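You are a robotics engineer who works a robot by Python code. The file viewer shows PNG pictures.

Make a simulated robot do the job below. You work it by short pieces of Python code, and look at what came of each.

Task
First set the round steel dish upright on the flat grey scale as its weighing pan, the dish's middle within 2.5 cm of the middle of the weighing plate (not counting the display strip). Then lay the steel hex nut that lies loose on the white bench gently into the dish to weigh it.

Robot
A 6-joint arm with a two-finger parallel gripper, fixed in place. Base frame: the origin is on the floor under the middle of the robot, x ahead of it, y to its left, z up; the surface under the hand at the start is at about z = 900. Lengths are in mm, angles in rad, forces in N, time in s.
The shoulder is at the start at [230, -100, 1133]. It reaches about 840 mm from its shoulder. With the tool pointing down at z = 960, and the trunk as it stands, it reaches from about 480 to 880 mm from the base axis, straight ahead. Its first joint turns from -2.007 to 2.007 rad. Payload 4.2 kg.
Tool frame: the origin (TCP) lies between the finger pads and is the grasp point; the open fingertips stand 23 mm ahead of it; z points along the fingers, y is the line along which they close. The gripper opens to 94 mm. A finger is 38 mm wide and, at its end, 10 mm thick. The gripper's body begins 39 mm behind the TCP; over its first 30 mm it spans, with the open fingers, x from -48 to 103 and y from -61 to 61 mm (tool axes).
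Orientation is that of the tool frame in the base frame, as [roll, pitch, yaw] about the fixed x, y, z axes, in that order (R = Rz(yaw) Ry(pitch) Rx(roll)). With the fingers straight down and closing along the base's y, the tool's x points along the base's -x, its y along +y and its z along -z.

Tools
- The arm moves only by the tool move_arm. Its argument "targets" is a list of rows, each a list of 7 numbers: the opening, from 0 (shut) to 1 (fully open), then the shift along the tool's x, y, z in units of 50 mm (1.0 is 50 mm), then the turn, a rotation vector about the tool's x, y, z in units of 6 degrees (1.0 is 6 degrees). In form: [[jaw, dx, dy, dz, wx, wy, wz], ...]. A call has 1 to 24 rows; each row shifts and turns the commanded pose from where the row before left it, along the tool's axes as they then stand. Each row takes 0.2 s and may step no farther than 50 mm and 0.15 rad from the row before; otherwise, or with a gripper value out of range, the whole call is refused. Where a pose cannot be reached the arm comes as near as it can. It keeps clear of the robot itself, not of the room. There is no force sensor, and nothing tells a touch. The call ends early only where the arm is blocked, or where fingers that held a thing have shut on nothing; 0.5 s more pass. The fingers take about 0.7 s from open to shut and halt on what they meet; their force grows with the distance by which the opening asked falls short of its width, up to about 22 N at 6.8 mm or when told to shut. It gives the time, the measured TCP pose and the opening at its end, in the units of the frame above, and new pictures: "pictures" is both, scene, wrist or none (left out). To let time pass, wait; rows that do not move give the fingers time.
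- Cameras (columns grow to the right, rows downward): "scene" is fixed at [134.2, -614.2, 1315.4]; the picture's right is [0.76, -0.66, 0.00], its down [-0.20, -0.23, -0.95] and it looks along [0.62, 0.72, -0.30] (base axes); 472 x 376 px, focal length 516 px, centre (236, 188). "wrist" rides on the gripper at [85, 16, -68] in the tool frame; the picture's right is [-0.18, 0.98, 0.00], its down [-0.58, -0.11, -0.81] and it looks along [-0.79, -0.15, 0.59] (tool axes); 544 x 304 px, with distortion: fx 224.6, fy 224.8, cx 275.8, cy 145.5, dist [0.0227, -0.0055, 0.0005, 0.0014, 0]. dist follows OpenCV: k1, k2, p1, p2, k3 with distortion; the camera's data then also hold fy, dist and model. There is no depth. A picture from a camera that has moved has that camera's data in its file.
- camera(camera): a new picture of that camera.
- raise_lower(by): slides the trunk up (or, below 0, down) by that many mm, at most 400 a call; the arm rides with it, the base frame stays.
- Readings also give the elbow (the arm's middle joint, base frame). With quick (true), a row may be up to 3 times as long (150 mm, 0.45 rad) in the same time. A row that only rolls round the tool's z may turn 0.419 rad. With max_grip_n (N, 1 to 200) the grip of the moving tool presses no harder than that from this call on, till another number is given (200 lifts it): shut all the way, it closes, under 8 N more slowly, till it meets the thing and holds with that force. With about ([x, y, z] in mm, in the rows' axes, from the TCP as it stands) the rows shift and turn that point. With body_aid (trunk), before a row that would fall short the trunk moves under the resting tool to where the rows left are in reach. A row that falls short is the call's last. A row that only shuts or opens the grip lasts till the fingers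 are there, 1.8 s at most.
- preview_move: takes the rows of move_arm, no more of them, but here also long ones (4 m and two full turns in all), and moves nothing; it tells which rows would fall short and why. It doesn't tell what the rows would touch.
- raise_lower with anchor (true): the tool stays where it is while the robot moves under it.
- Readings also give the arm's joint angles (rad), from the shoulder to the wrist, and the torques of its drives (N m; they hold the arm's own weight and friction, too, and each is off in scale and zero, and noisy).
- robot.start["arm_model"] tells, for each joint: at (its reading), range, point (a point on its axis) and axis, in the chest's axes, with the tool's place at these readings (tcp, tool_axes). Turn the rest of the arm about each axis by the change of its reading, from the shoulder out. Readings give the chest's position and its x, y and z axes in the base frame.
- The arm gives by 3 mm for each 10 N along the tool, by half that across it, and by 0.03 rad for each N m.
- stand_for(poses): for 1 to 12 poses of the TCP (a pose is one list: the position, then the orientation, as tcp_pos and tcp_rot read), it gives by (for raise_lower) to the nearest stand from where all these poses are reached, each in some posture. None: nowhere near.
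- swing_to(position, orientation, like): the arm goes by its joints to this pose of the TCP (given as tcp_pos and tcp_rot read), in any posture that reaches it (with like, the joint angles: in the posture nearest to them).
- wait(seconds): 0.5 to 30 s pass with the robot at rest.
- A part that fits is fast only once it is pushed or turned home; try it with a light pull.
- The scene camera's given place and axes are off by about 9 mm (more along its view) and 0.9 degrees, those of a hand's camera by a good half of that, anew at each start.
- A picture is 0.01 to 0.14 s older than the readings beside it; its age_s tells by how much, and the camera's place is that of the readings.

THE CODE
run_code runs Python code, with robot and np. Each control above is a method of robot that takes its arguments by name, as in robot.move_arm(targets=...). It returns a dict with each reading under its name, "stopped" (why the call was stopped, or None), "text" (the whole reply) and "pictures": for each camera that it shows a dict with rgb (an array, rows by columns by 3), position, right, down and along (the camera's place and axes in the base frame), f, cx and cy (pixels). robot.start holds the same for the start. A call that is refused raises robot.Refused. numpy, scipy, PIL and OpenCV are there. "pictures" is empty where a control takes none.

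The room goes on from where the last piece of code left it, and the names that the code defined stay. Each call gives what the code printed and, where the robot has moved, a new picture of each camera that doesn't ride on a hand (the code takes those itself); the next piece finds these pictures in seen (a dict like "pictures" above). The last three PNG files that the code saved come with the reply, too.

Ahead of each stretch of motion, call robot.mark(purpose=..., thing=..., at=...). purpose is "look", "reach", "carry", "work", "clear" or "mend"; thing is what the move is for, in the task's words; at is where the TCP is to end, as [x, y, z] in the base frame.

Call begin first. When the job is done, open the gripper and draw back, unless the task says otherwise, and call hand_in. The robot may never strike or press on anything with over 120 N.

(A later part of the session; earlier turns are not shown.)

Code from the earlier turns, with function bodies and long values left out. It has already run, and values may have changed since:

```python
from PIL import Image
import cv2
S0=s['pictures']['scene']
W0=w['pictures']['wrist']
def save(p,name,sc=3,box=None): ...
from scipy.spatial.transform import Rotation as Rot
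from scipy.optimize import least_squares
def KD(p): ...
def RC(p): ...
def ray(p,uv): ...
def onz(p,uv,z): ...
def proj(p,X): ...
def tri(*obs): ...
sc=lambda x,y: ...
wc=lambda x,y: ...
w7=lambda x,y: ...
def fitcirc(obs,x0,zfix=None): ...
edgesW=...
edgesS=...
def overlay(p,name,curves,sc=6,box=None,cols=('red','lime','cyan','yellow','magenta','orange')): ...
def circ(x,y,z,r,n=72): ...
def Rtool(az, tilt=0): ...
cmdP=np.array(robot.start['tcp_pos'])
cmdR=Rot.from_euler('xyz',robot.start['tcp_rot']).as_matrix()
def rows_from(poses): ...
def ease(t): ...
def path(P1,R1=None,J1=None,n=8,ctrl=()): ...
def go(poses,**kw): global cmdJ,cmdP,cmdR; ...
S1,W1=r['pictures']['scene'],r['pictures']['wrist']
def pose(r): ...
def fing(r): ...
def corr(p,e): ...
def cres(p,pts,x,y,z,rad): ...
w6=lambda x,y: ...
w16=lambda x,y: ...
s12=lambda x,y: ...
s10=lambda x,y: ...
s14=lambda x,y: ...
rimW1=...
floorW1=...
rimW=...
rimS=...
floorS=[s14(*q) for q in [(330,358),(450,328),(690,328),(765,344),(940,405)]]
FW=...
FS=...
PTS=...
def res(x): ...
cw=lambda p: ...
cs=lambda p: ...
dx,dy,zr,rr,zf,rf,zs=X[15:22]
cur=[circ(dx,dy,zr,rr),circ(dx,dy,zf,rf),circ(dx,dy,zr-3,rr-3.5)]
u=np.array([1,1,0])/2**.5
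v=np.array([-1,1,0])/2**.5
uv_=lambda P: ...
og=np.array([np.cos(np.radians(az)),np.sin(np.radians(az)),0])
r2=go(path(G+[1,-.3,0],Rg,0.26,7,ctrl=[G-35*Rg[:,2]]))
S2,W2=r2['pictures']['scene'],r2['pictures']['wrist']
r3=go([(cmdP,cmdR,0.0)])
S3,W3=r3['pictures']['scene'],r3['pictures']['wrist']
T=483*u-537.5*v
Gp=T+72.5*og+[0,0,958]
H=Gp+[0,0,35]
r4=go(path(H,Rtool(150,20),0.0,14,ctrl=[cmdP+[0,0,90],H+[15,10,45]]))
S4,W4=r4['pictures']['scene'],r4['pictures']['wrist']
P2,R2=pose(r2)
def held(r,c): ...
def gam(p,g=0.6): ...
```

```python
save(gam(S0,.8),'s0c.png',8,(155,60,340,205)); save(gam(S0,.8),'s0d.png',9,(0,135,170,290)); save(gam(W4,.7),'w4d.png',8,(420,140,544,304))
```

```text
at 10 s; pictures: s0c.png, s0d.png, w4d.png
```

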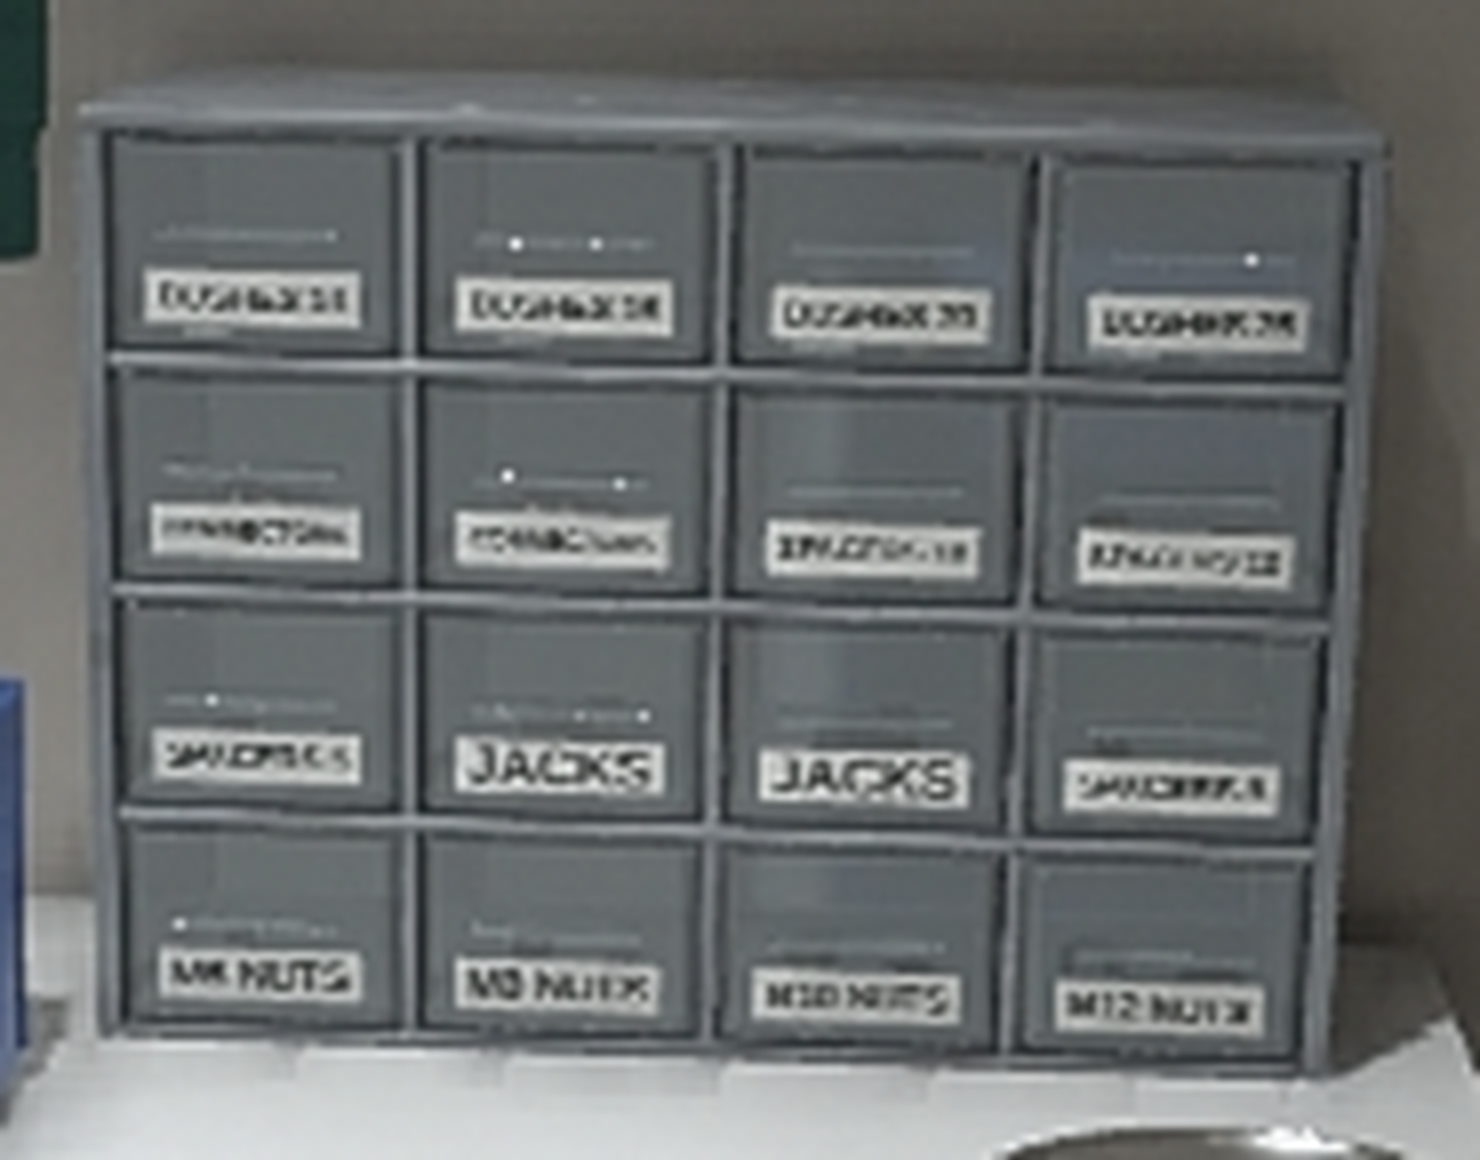

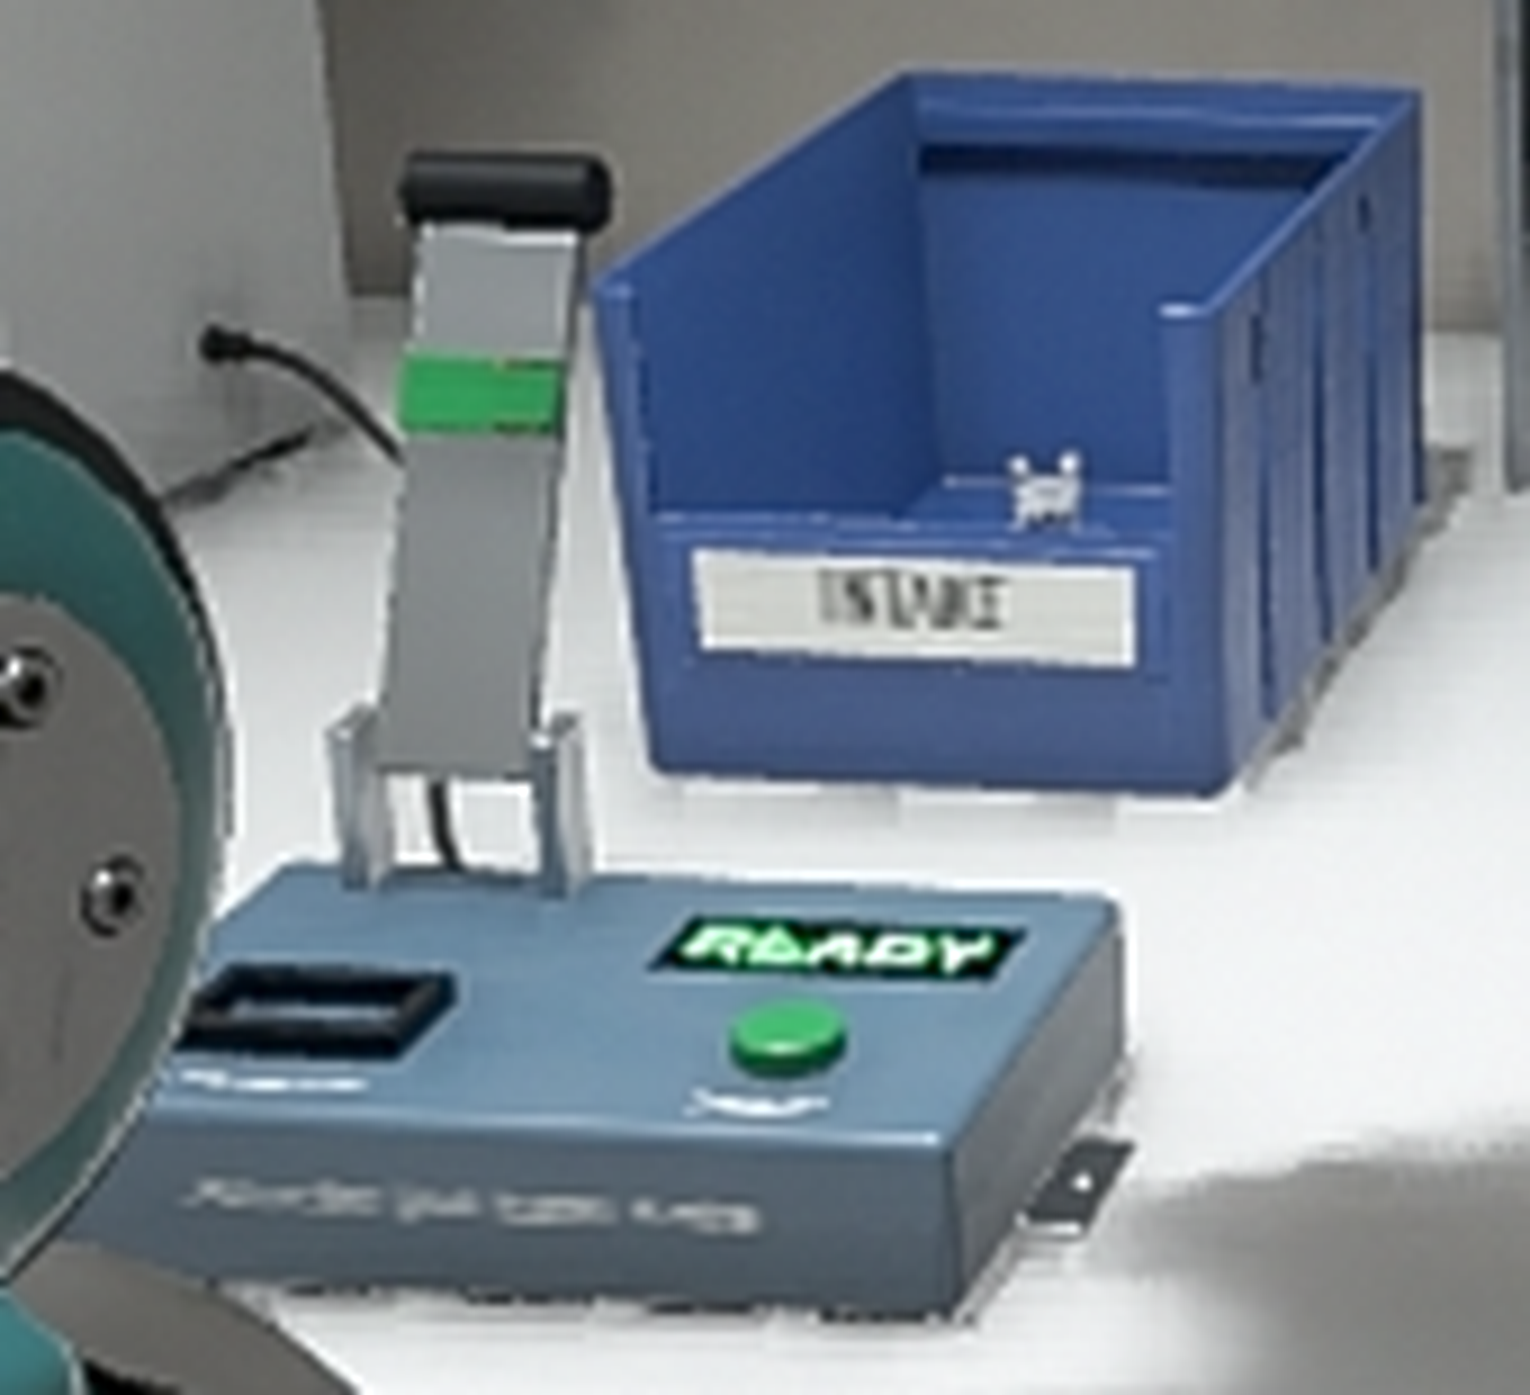

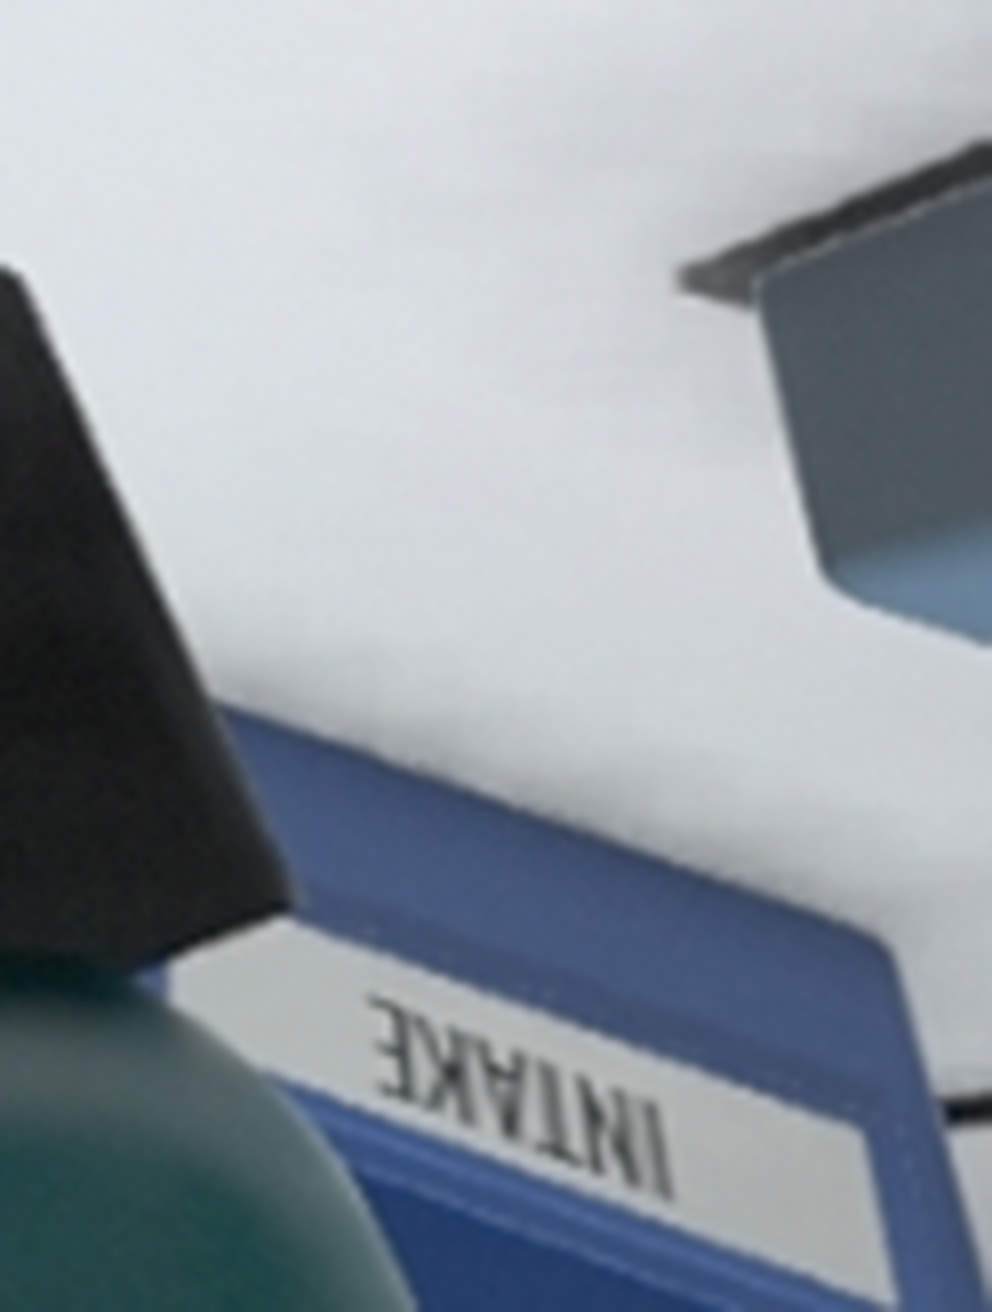

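```python
w5=lambda x,y:(x/5,y/5); s4=lambda x,y:(180+x/12,180+y/12); w6b=lambda x,y:(335+x/6,y/6); s8=lambda x,y:(155+x/8,60+y/8); s9=lambda x,y:(x/9,135+y/9); w8=lambda x,y:(420+x/8,140+y/8)
PAR={};PRI={};TERMS=[];VIEWS={}
def par(n,v,s=None):
    PAR[n]=np.atleast_1d(np.array(v,float))
    if s is not None: PRI[n]=(PAR[n].copy(),np.array(s,float))
def view(n,p): VIEWS[n]=p; par('v'+n,np.zeros(6),[.3]*3+[.08]*3)
par('ew',np.zeros(6),[3.5]*3+[.45]*3);par('es',np.zeros(6),[6,6,10,.6,.6,.6]);par('iw',[0,0,0],[.004,.6,.6]);par('is',[0,0,0],[.004,.6,.6])
par('fin',[0,.5,0],[.5,.7,.7]);par('dish',[dx,dy,zr,rr,zf,rf]);par('zs',zs);par('zb',900);par('D4',[720,-38,963,0,0])
par('ang',[45,45]);par('sc',[350,570,-622,-453]);par('bn',[305,-718])
for n,p in(('W0',W0),('W1',W1),('W2',W2),('W4',W4)):view(n,p)
def cams(P):
    C={}
    def intr(q,i):
        q['f']=q['f']*(1+i[0]);q['cx']=q['cx']+i[1];q['cy']=q['cy']+i[2]
        if 'fy' in q:q['fy']=q['fy']*(1+i[0])
        return q
    C['S']=intr(corr(S0,P['es']),P['is'])
    for n,p in VIEWS.items():C[n]=intr(corr(p,P['ew']+P['v'+n]),P['iw'])
    return C
def T_(name,f):TERMS.append((name,f))
def fterm(vn,r,s,uv,sg=.8):
    Pp,R=pose(r);T_('fing'+vn,lambda P,C:(proj(C[vn],Pp+R@[s[0]*(19+P['fin'][0]),s[1]*(r['gripper_width']/2+P['fin'][1]),23+P['fin'][2]])[0]-uv)/sg)
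for p,r_,s_,uv in FW:fterm('W0' if p is W0 else 'W1',r_,s_,uv)
for p,r_,s_,uv in FS:fterm('S',r_,s_,uv)
fterm('S',r4,(1,1),s4(597,768));fterm('S',r2,(1,1),s10(465,995))
def circN(c,nrm,rad):
    return c+circ(0,0,0,rad,240)@Rot.from_rotvec([nrm[0],nrm[1],0]).as_matrix().T
def curve_res(p,pts,X3):
    pts=np.array(pts,float); C=proj(p,X3); T=np.roll(C,-1,0)-np.roll(C,1,0);T/=np.linalg.norm(T,axis=1)[:,None]
    D=pts[:,None]-C[None]; i=np.argmin((D**2).sum(-1),1); d=D[np.arange(len(pts)),i]
    return d[:,0]*T[i,1]-d[:,1]*T[i,0]
def dishgeo(P,key):
    d=P['dish']; c=np.array([d[0],d[1],d[4]]) if key is None else P[key][:3]; t=[0,0] if key is None else np.radians(P[key][3:5])
    n=Rot.from_rotvec([t[0],t[1],0]).apply([0,0,1]); return c,circN(c+n*(d[2]-d[4]),t,d[3]),circN(c+n*.7,t,d[5])
def dterm(vn,key,rim=None,flo=None,cen=None,sg=.8):
    if rim:T_('rim'+vn,lambda P,C:curve_res(C[vn],rim,dishgeo(P,key)[1])/sg)
    if flo:T_('flo'+vn,lambda P,C:curve_res(C[vn],flo,dishgeo(P,key)[2])/sg)
    if cen:T_('cen'+vn,lambda P,C:(proj(C[vn],dishgeo(P,key)[0])[0]-cen)/.6)
dterm('S',None,rimS,floorS);dterm('W0',None,rimW,[w16(550,607)],w16(537,410));dterm('W1',None,rimW1,floorW1,w6(880,311))
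dterm('W2',None,[w5(*q) for q in[(0,278),(160,440),(370,602),(560,715),(800,830),(1290,890),(1360,830),(1378,750),(1355,645),(1250,470),(1050,262),(880,122),(700,0)]],[w5(*q) for q in[(298,30),(350,185),(412,288),(565,462),(720,572),(902,672),(1270,697)]],w5(875,428),1.1)
dterm('W4','D4',[w5(*q) for q in[(0,165),(150,350),(320,495),(500,635),(760,785),(980,868),(1280,520),(1160,365),(960,182),(730,0)]],[w5(*q) for q in[(345,20),(410,185),(490,305),(585,425),(720,535),(850,614),(1020,688)]],w5(901,412),1.1)
dterm('S','D4',[s4(*q) for q in[(660,398),(800,362),(1000,345),(1250,370),(1480,450),(1584,565),(1500,662),(1350,712),(1120,742),(930,728),(660,660)]],[s4(*q) for q in[(780,588),(920,562),(1110,556),(1250,578),(1430,662)]])
def line_res(p,pts,A,B):
    out=[]
    n=np.cross(A-p['position'],B-p['position']);n/=np.linalg.norm(n)
    return np.array([ray(p,q)[1]@n*p['f'] for q in pts])
def UV(a): a=np.radians(a);return np.array([np.cos(a),np.sin(a),0]),np.array([-np.sin(a),np.cos(a),0])
def lterm(vn,what,pts,sg=.6):
    def f(P,C):
        if what in('front','bright'):
            U,V=UV(P['ang'][1]);z=P['zb'][0];A,D=(P['bn'][0]*U,V) if what=='front' else (P['bn'][1]*V,U)
        else:
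            U,V=UV(P['ang'][0]);z=P['zs'][0]-.7;i=['near','far','right','left'].index(what);A,D=(P['sc'][i]*U,V) if i<2 else (P['sc'][i]*V,U)
        A=A+[0,0,z];return line_res(C[vn],pts,A,A+100*D)/sg
    T_(what+vn,f)
for k in edgesW:
    lterm('W0',k,[w7(*q) for q in edgesW[k]])
    if k!='near':lterm('S',k,[sc(*q) for q in edgesS[k]])
lterm('W4','left',[w5(1688,10),w5(1620,240),w5(1545,495)])
lterm('W0','front',[w7(160,0),w7(0,480)]);lterm('S','front',[sc(0,884),sc(1228,948)])
lterm('W0','bright',[w7(130,720),w7(820,1007),w6b(0,1003)]);lterm('W1','bright',[w6(635,685),w6(735,838)]);lterm('S','bright',[sc(880,50),sc(1230,945)]);lterm('W2','bright',[w5(803,835),w5(862,915)]);lterm('W4','bright',[w5(860,830),w5(945,940)])
def pterm(n,obs,zkey=None,sg=.6):
    C=cams(PAR);X0=tri(*[(C[a],b) for a,b in obs])[0];par(n,X0[:2] if zkey else X0)
    T_(n,lambda P,C:np.ravel([proj(C[a],np.r_[P[n],P[zkey]] if zkey else P[n])[0]-b for a,b in obs])/sg)
for n in PTS:pterm(n,[('S',PTS[n][0][2]),('W0',PTS[n][1][2])],'zs')
pterm('l1',[('S',s8(261,976)),('W0',w6b(755,657))]);pterm('l2',[('S',s8(257,756)),('W0',w6b(853,797))]);pterm('l3',[('S',s8(256,532)),('W0',w6b(966,962))]);pterm('l4',[('S',s8(252,298)),('W0',w6b(1100,1161))])
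T_('vert',lambda P,C:np.ravel([P['l%d'%i][:2]-P['l1'][:2] for i in(2,3,4)])/1.)
pterm('cabL',[('S',s8(100,1038)),('W0',w6b(882,537))],'zb',1);pterm('cabR',[('S',s8(1327,1078)),('W0',w6b(72,973))],'zb',1)
pterm('b1',[('S',s9(1134,668)),('W0',w6b(748,112))]);pterm('b2',[('S',s9(1137,568)),('W0',w6b(790,158))]);pterm('b3',[('S',s9(702,648)),('W4',w8(862,1131))])
pterm('fx',[('S',s9(1117,902)),('W4',w8(828,585))],None,1)
def solve(verbose=True):
    ks=list(PAR);sz=np.cumsum([0]+[len(PAR[k]) for k in ks]);un=lambda x:{k:x[sz[i]:sz[i+1]] for i,k in enumerate(ks)}
    def f(x):
        P=un(x);C=cams(P);return np.concatenate([(P[k]-m)/s for k,(m,s) in PRI.items()]+[np.ravel(t(P,C)) for _,t in TERMS])
    def jac(x):
        f0=f(x);J=np.zeros((len(f0),len(x)))
        for i in range(len(x)):
            y=x.copy();y[i]+=1e-4;J[:,i]=(f(y)-f0)/1e-4
        return J
    o=least_squares(f,np.concatenate([PAR[k] for k in ks]),jac,x_scale='jac',max_nfev=12);PAR.update(un(o.x));SD=un(np.sqrt(np.diag(np.linalg.inv(o.jac.T@o.jac))))
    C=cams(PAR);print('rms',np.std(o.fun),[(n,round(float(np.abs(t(PAR,C)).max()),1)) for n,t in TERMS if np.abs(t(PAR,C)).max()>1.5])
    return SD
SD=solve()
for k in('ew','es','iw','is','fin','dish','zs','zb','D4','ang','sc','bn','d1','d2'):print(k,PAR[k],SD[k])
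C=cams(PAR);print('nut top',tri((C['S'],sc(535,843)),(C['W0'],w7(128,298))))
```

```text
rms 0.45750189851666057 []
ew [ 2.423 -0.016  3.089 -0.419  0.883  0.106] [0.338 0.642 1.023 0.149 0.169 0.131]
es [ 0.835 -0.343  1.035 -0.038  0.544 -0.736] [2.152 1.807 3.469 0.124 0.143 0.114]
iw [ 0.004  0.102 -0.067] [0.003 0.505 0.54 ]
is [ 0.001 -0.044  0.003] [0.004 0.594 0.595]
fin [-0.353  1.039 -0.228] [0.219 0.273 0.666]
dish [930.033  49.201 941.047  74.891 911.329  63.039] [0.964 0.576 1.009 0.41  1.104 0.445]
zs [917.353] [1.158]
zb [898.994] [1.454]
D4 [717.961 -38.074 964.614  -0.138  -0.072] [1.277 0.66  1.097 0.287 0.292]
ang [45.128 44.872] [0.26  0.186]
sc [ 350.97   568.93  -624.104 -456.198] [2.578 2.716 2.455 2.199]
bn [ 306.822 -717.612] [2.089 2.366]
d1 [ 617.233 -102.79 ] [1.157 1.067]
d2 [633.813 -85.922] [1.182 1.075]
nut top (array([ 619.349, -165.03 ,  907.134]), [0.8, 0.8])
at 10 s; pictures: none, as the robot has not moved
```

```python
U,V=UV(PAR['ang'][0]);T=483*U+PAR['sc'][2:].mean()*V;print(T)
d=np.r_[T[:2]-PAR['D4'][:2],-35.3]
robot.mark(purpose='carry',thing='round steel dish',at=[float(a) for a in cmdP+d])
r5=go(path(cmdP+d,None,0.0,8,ctrl=[cmdP+[d[0],d[1],-12]]))
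S5,W5=r5['pictures']['scene'],r5['pictures']['wrist']
save(gam(W5),'w5.png');save(S5,'s5.png',7,(170,150,350,340))
```

```text
[723.566 -38.795   0.   ]
clock: 11.5
tcp_pos: [663.1, -4.0, 957.7]
tcp_rot: [-2.797, -0.002, -2.092]
gripper_width: 6.2
joint angles: [-0.372, 0.649, 0.0, 2.065, 0.272, 0.199, -0.763]
joint torques: [-0.68, -13.9, 0.01, -4.06, 0.68, -0.4, 0.03]
elbow: [454.2, -14.4, 1388.8]
joints allow a turn about the tool's z of: [3.665, -2.094]
trunk travel left (down, up): [-728.0, 262.0]
chest position: [231.2, -0.6, 1133.0]
chest axes: [[1.0, 0.0, -0.0001], [0.0, 1.0, 0.0], [0.0001, 0.0, 1.0]]
stopped None cmd [664.42   -3.008 957.7  ] err [-1.32  -0.992  0.   ] roterr [0.    0.005 0.002]
at 12 s; pictures: scene, w5.png, s5.png
```

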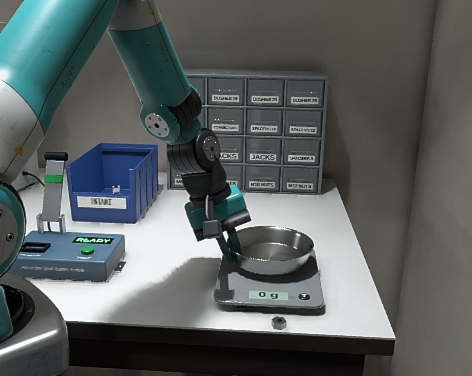

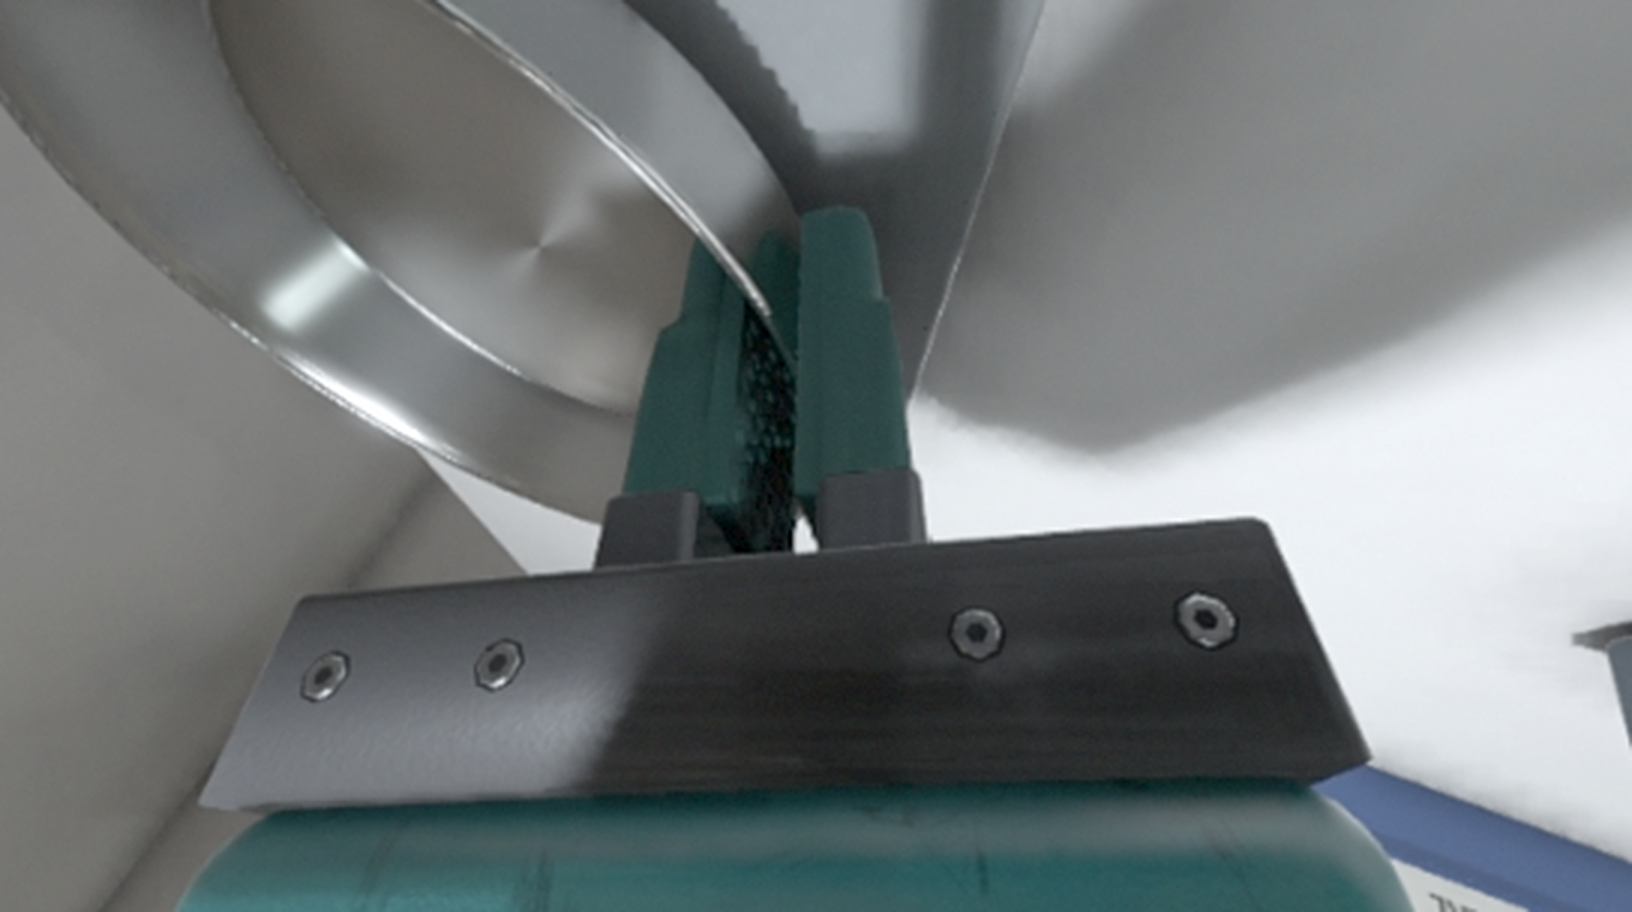

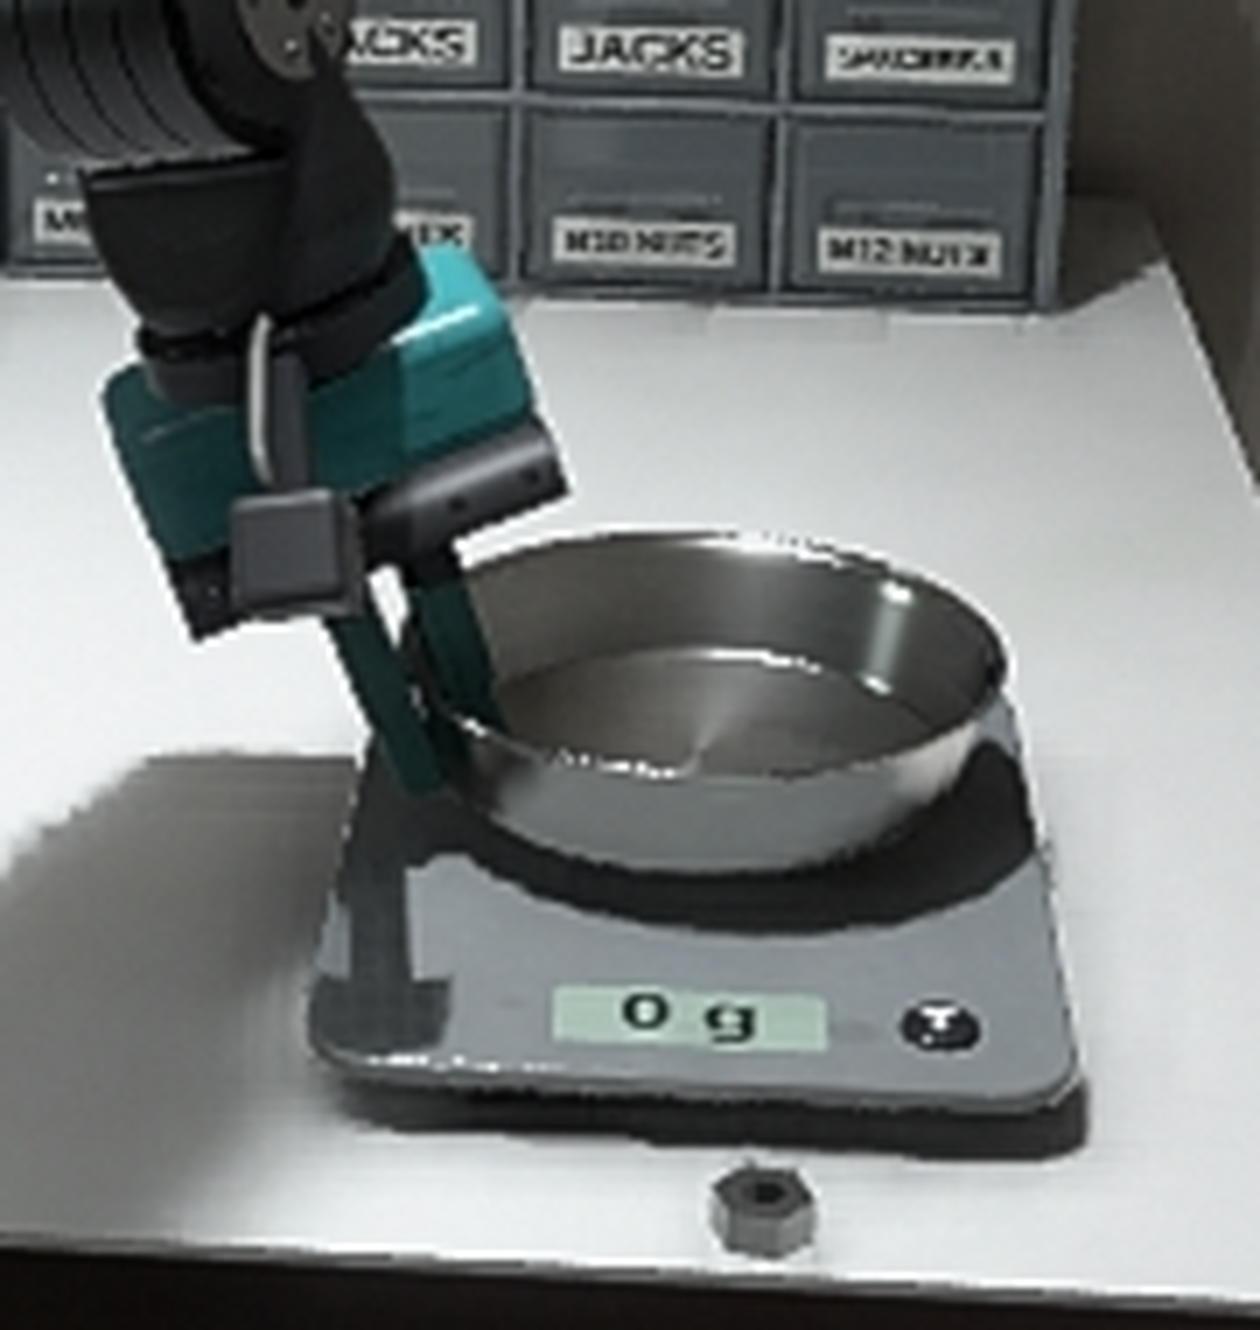

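```python
s7=lambda x,y:(170+x/7,150+y/7)
view('W5',W5)
par('sh0',[930,45,901,77]);par('sh5',[722,-50,917,77])
def shterm(vn,key,pts):T_(key+vn,lambda P,C:curve_res(C[vn],pts,circ(*P[key],240))/1.)
shterm('W0','sh0',[w16(*q) for q in[(135,410),(200,280),(330,185),(560,125),(770,150),(900,225),(960,330)]])
shterm('W1','sh0',[w6(*q) for q in[(1165,0),(1215,60),(1262,140)]]);shterm('W2','sh0',[w5(*q) for q in[(1085,0),(1160,75),(1240,170),(1320,305)]])
shterm('S','sh0',[s14(*q) for q in[(185,530),(300,625),(520,690),(800,715),(1020,695),(1150,630),(1185,540),(1120,455)]])
shterm('W5','sh5',[wc(*q) for q in[(720,0),(770,65),(812,130)]]);shterm('S','sh5',[s7(*q) for q in[(470,855),(560,900),(680,928),(790,937),(920,922),(1030,860),(990,742)]])
lterm('W5','left',[wc(1040,15),wc(985,185),wc(928,345)]);lterm('W5','bright',[wc(415,450),wc(527,572)])
SD=solve()
for k in('dish','zs','zb','D4','sh0','sh5','sc'):print(k,PAR[k],SD[k])
save(robot.camera(camera='scene')['pictures']['scene'],'s5.png',7,(170,210,350,340))
```

```text
rms 0.477244140409341 [('fingS', 1.8), ('rimW1', 1.5), ('leftS', 1.6)]
dish [929.987  49.193 940.913  74.779 911.213  62.956] [0.951 0.572 1.    0.397 1.091 0.436]
zs [917.479] [1.138]
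zb [899.052] [1.411]
D4 [717.736 -37.753 964.448  -0.066  -0.052] [1.266 0.646 1.089 0.286 0.291]
sh0 [947.128  49.444 898.977  76.459] [1.546 1.302 1.659 0.984]
sh5 [736.218 -40.286 916.874  77.166] [2.414 2.617 2.17  1.35 ]
sc [ 352.794  570.618 -621.751 -453.759] [2.326 2.455 2.25  1.958]
at 12 s; pictures: s5.png
```

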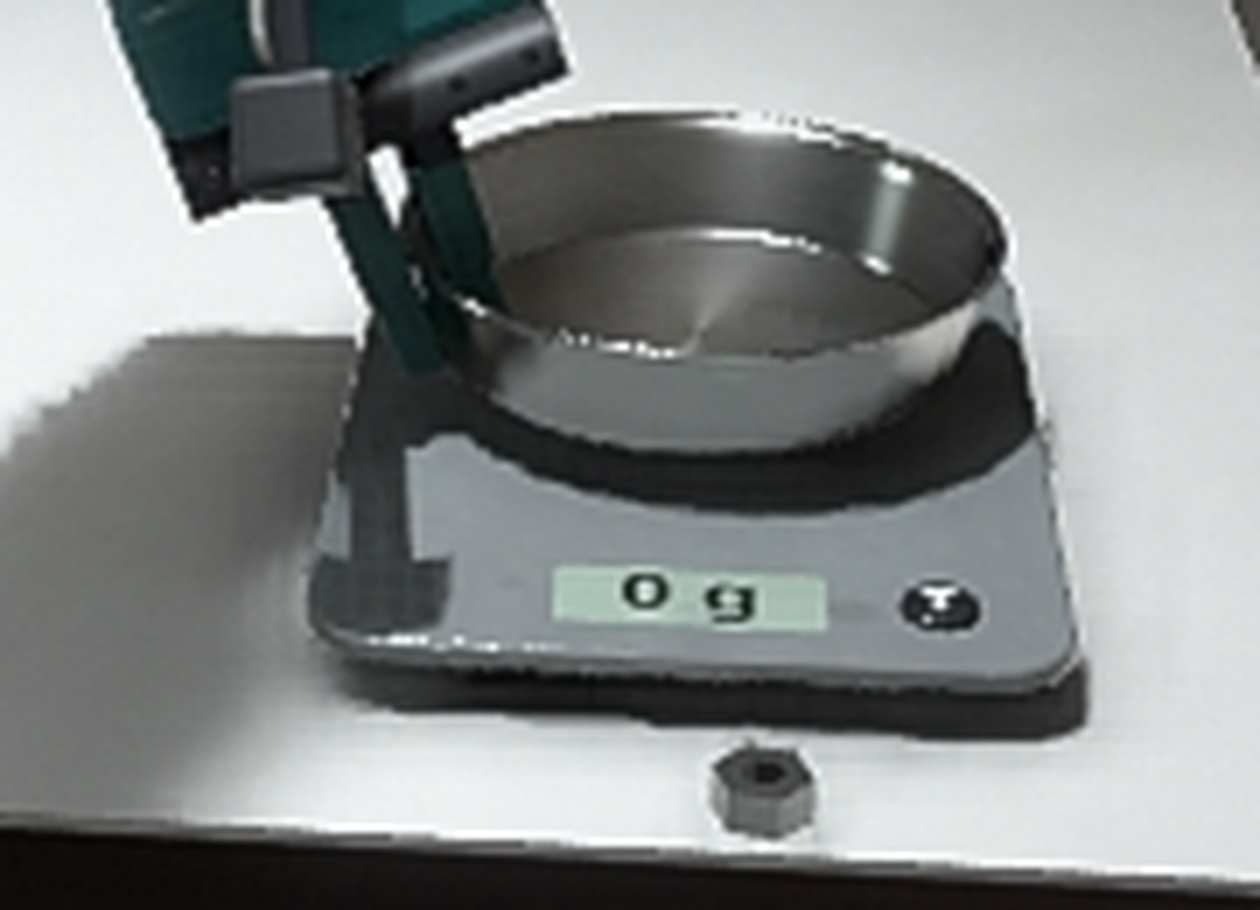

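```python
r6=go(path(cmdP+[0,0,-2.5],None,0.0,2))
S6,W6=r6['pictures']['scene'],r6['pictures']['wrist']
save(gam(W6),'w6.png');save(S6,'s6.png',7,(170,210,350,340))
```

```text
clock: 12.0
tcp_pos: [662.9, -2.8, 957.7]
tcp_rot: [-2.795, 0.0, -2.092]
gripper_width: 6.2
joint angles: [-0.372, 0.651, 0.0, 2.066, 0.274, 0.194, -0.761]
joint torques: [-0.37, -12.53, -0.01, -3.7, 0.55, -0.41, 0.02]
elbow: [454.8, -9.7, 1389.0]
joints allow a turn about the tool's z of: [3.665, -2.094]
trunk travel left (down, up): [-728.0, 262.0]
chest position: [231.0, -0.6, 1133.1]
chest axes: [[1.0, 0.0, 0.0001], [0.0, 1.0, 0.0], [-0.0001, 0.0, 1.0]]
stopped None cmd [664.42   -3.008 955.2  ] err [-1.52   0.208  2.5  ] roterr [0.001 0.002 0.002]
at 12 s; pictures: scene, w6.png, s6.png
```

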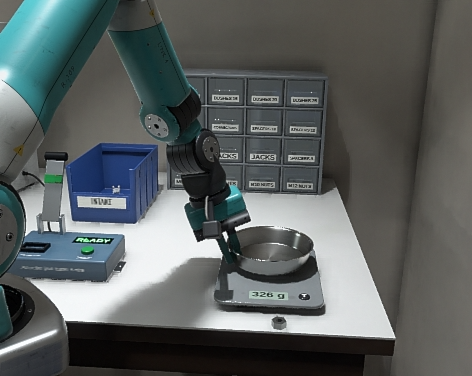

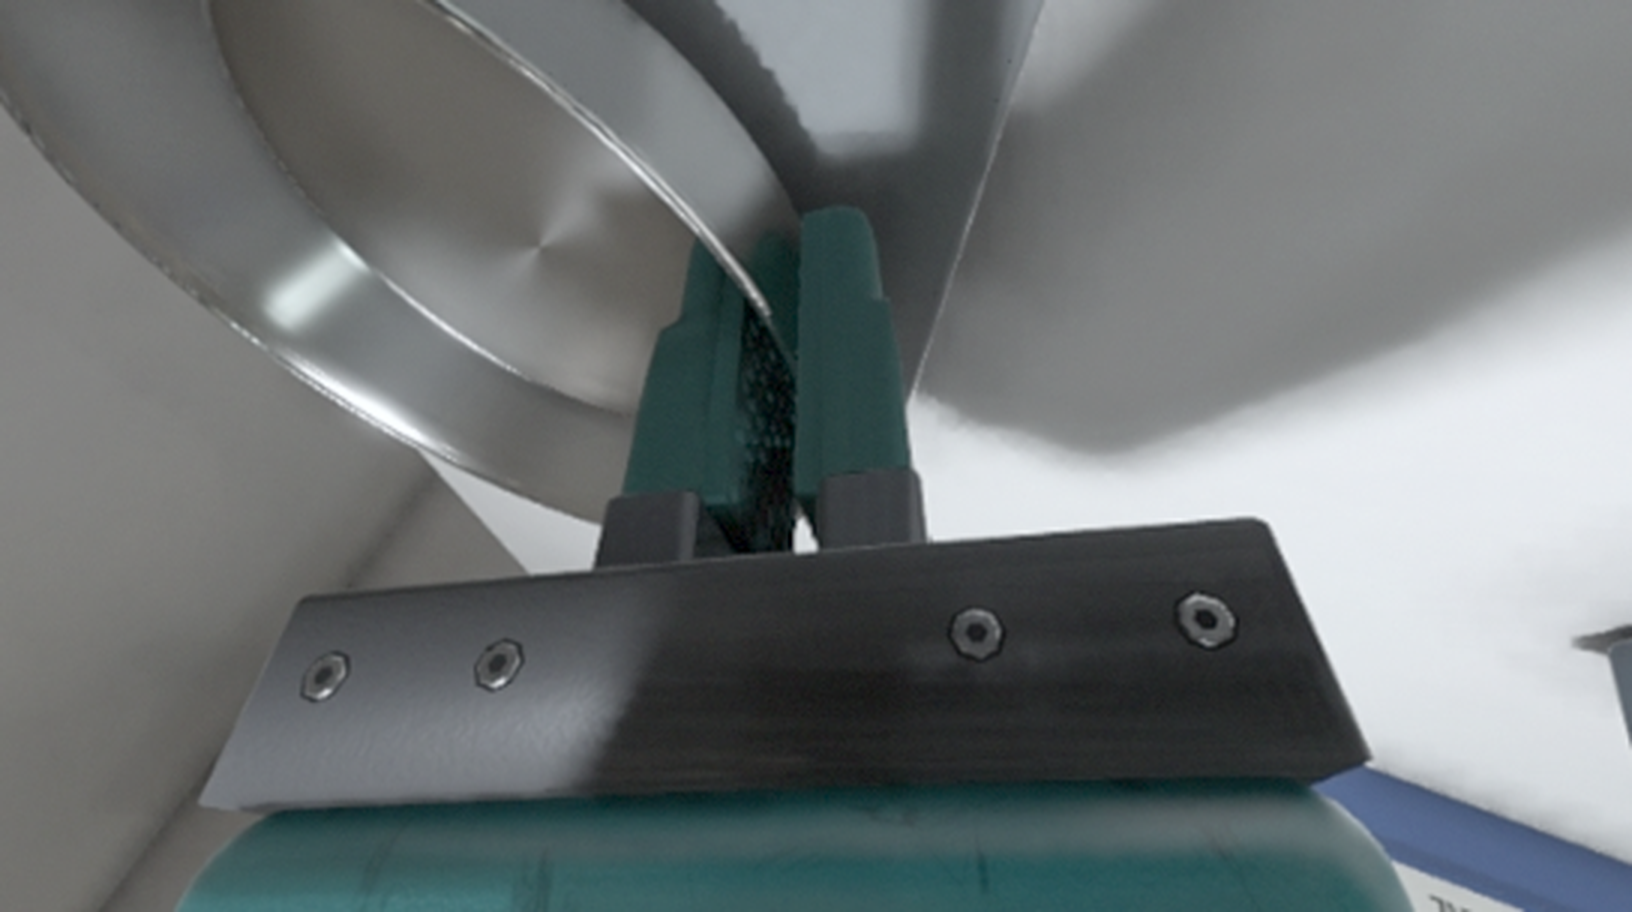

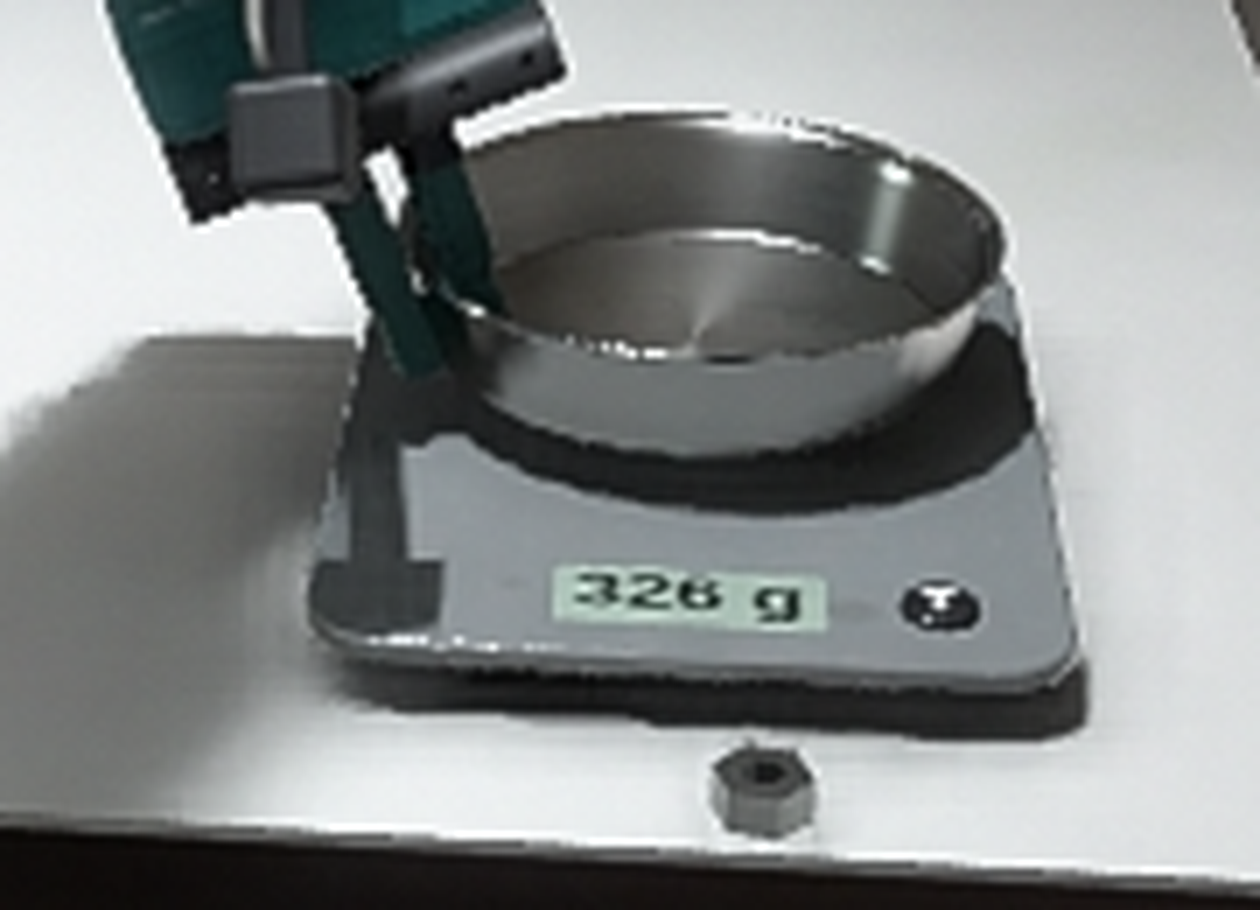

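```python
C=cams(PAR)
def ortho(p,c,z,half=30,ppm=12):
    g=(np.arange(2*half*ppm)+.5)/ppm-half; A,B=np.meshgrid(g,g)
    Xw=np.array([c[0],c[1],z])+(-B.ravel())[:,None]*u+(-A.ravel())[:,None]*v
    m=(proj(p,Xw)-.5).astype(np.float32).reshape(len(g),len(g),2)
    im=cv2.remap(p['rgb'].astype(np.uint8),m[...,0],m[...,1],cv2.INTER_CUBIC)
    for k in range(-half,half,10):
        for l in range(-half,half,10): cv2.circle(im,((k+half)*ppm,(l+half)*ppm),2,(255,0,0),-1)
    return im
N=tri((C['S'],sc(535,843)),(C['W0'],w7(128,298)))[0];print(N,uv_(N))
Image.fromarray(np.hstack([ortho(C['S'],N,N[2]),ortho(C['W0'],N,N[2])])).save('n0.png')
save(S0,'n1.png',30,(264,308,294,336));save(W0,'n2.png',36,(166,30,190,54))
```

```text
[ 618.682 -164.736  907.252] [ 321. -554.]
at 12 s; pictures: n0.png, n1.png, n2.png
```

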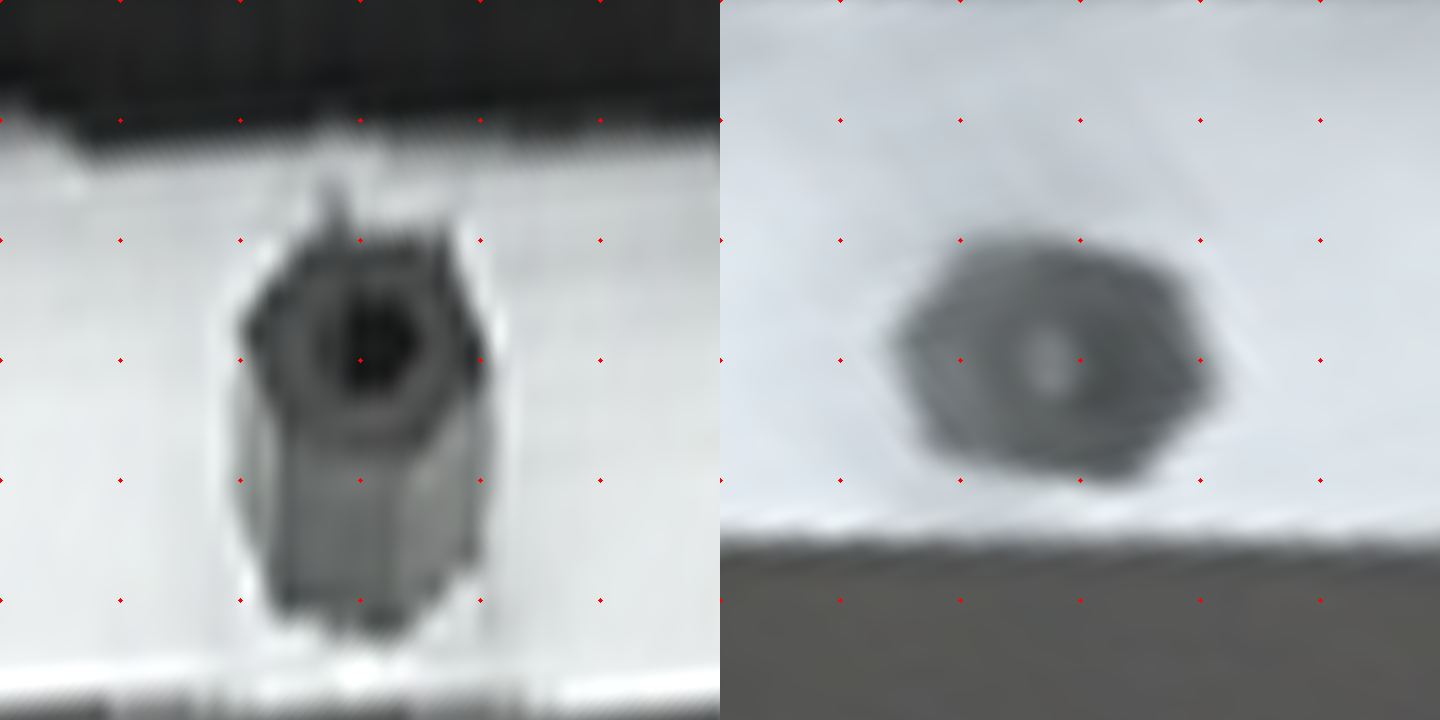

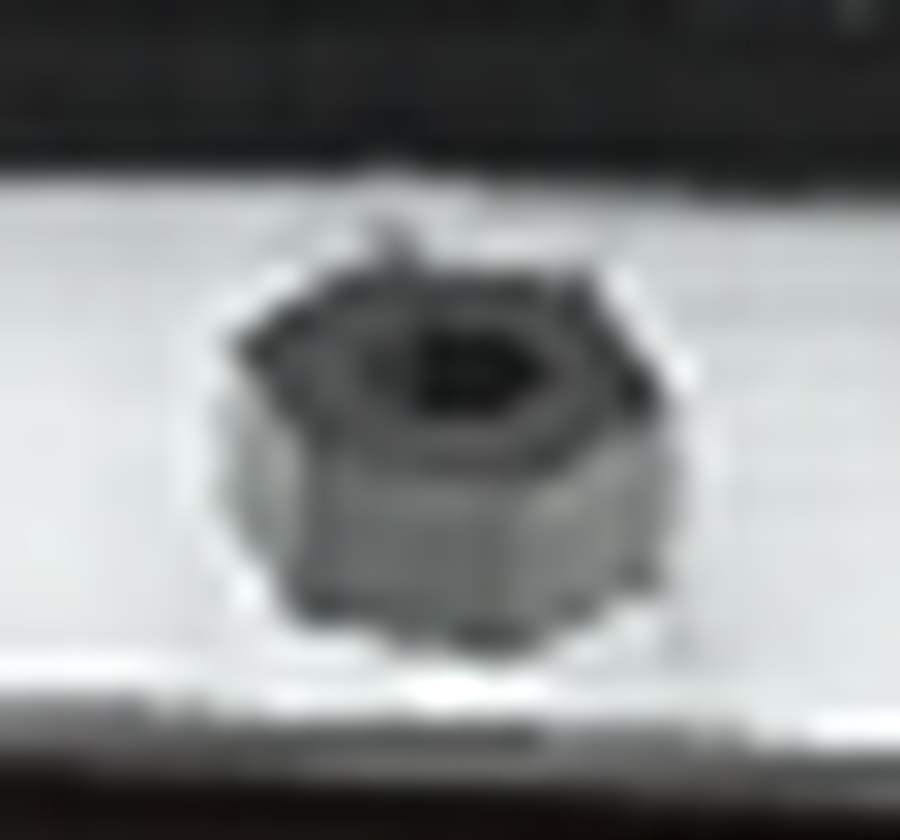

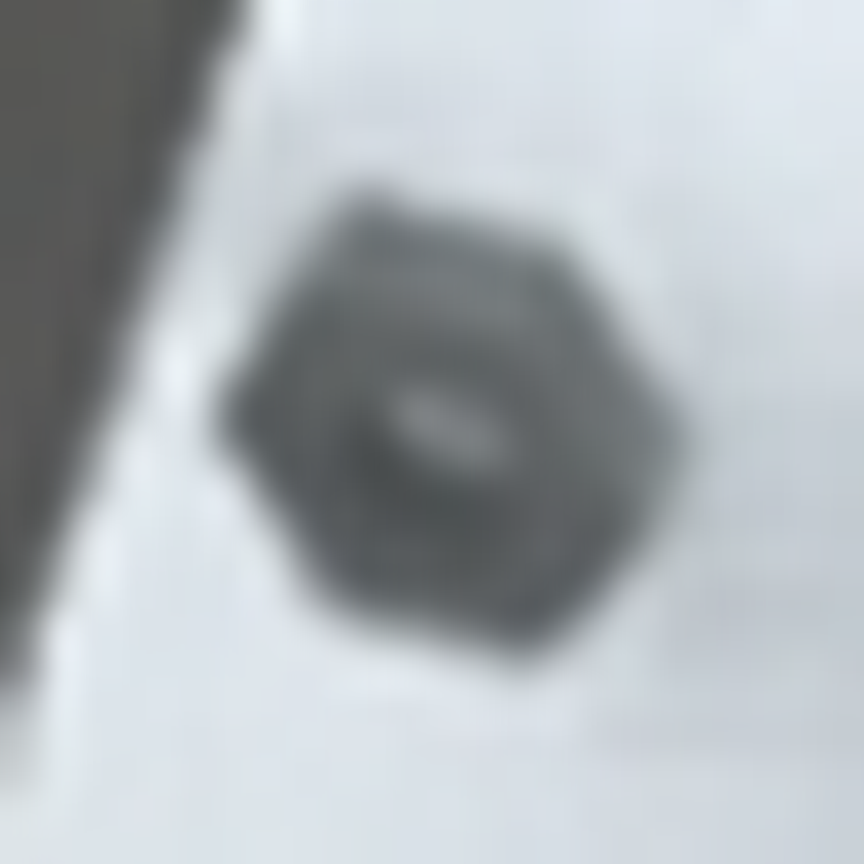

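```python
Pc=cmdP-52*cmdR[:,2]
robot.mark(purpose='clear',thing='round steel dish',at=[float(a) for a in Pc])
ps=[(cmdP,cmdR,0.33)]+[(p,R_,0.33) for p,R_,_ in path(Pc,None,None,4)]
r7=go(ps)
S7,W7=r7['pictures']['scene'],r7['pictures']['wrist']
Rn=Rtool(153,0); Gn=np.r_[N[:2],924]+5*Rn[:,0]
if r7['stopped'] is None and r7['gripper_width']>25:
    robot.mark(purpose='reach',thing='steel hex nut',at=[float(a) for a in Gn])
    r8=go(path(Gn+[0,0,36],Rn,0.33,9,ctrl=[Gn+[0,0,105]]))
    S8,W8=r8['pictures']['scene'],r8['pictures']['wrist']
    save(W8,'w8.png');save(S8,'s8.png',7,(170,180,350,350))
save(S7,'s7.png',7,(170,170,350,340))
```

```text
clock: 13.6
tcp_pos: [648.3, 5.7, 1003.6]
tcp_rot: [-2.791, -0.001, -2.092]
gripper_width: 31.3
joint angles: [-0.412, 0.515, 0.0, 2.105, 0.291, 0.295, -0.754]
joint torques: [-0.19, -11.68, 0.03, -4.01, 0.45, -0.11, -0.02]
elbow: [417.2, -18.9, 1416.9]
joints allow a turn about the tool's z of: [3.665, -2.094]
trunk travel left (down, up): [-728.0, 262.0]
chest position: [231.1, -0.7, 1133.0]
chest axes: [[1.0, 0.0, 0.0], [0.0, 1.0, 0.0001], [0.0, -0.0001, 1.0]]
stopped None cmd [ 649.017    5.884 1004.064] err [-0.717 -0.184 -0.464] roterr [-0.002 -0.001  0.002]
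clock: 15.9
tcp_pos: [615.1, -169.7, 961.0]
tcp_rot: [3.141, 0.002, -2.045]
gripper_width: 31.3
joint angles: [0.182, 0.595, 0.0, 2.105, -0.002, 0.442, -1.278]
joint torques: [-0.43, -12.9, -0.03, -3.29, 0.08, -0.02, 0.05]
elbow: [453.8, -140.1, 1402.4]
joints allow a turn about the tool's z of: [4.189, -1.571]
trunk travel left (down, up): [-728.0, 262.0]
chest position: [231.1, -0.7, 1133.0]
chest axes: [[1.0, -0.0001, 0.0], [0.0001, 1.0, 0.0], [0.0, 0.0, 1.0]]
stopped None cmd [ 616.412 -169.191  960.   ] err [-1.312 -0.509  1.   ] roterr [ 0.002 -0.    -0.003]
at 16 s; pictures: scene, w8.png, s8.png, s7.png
```

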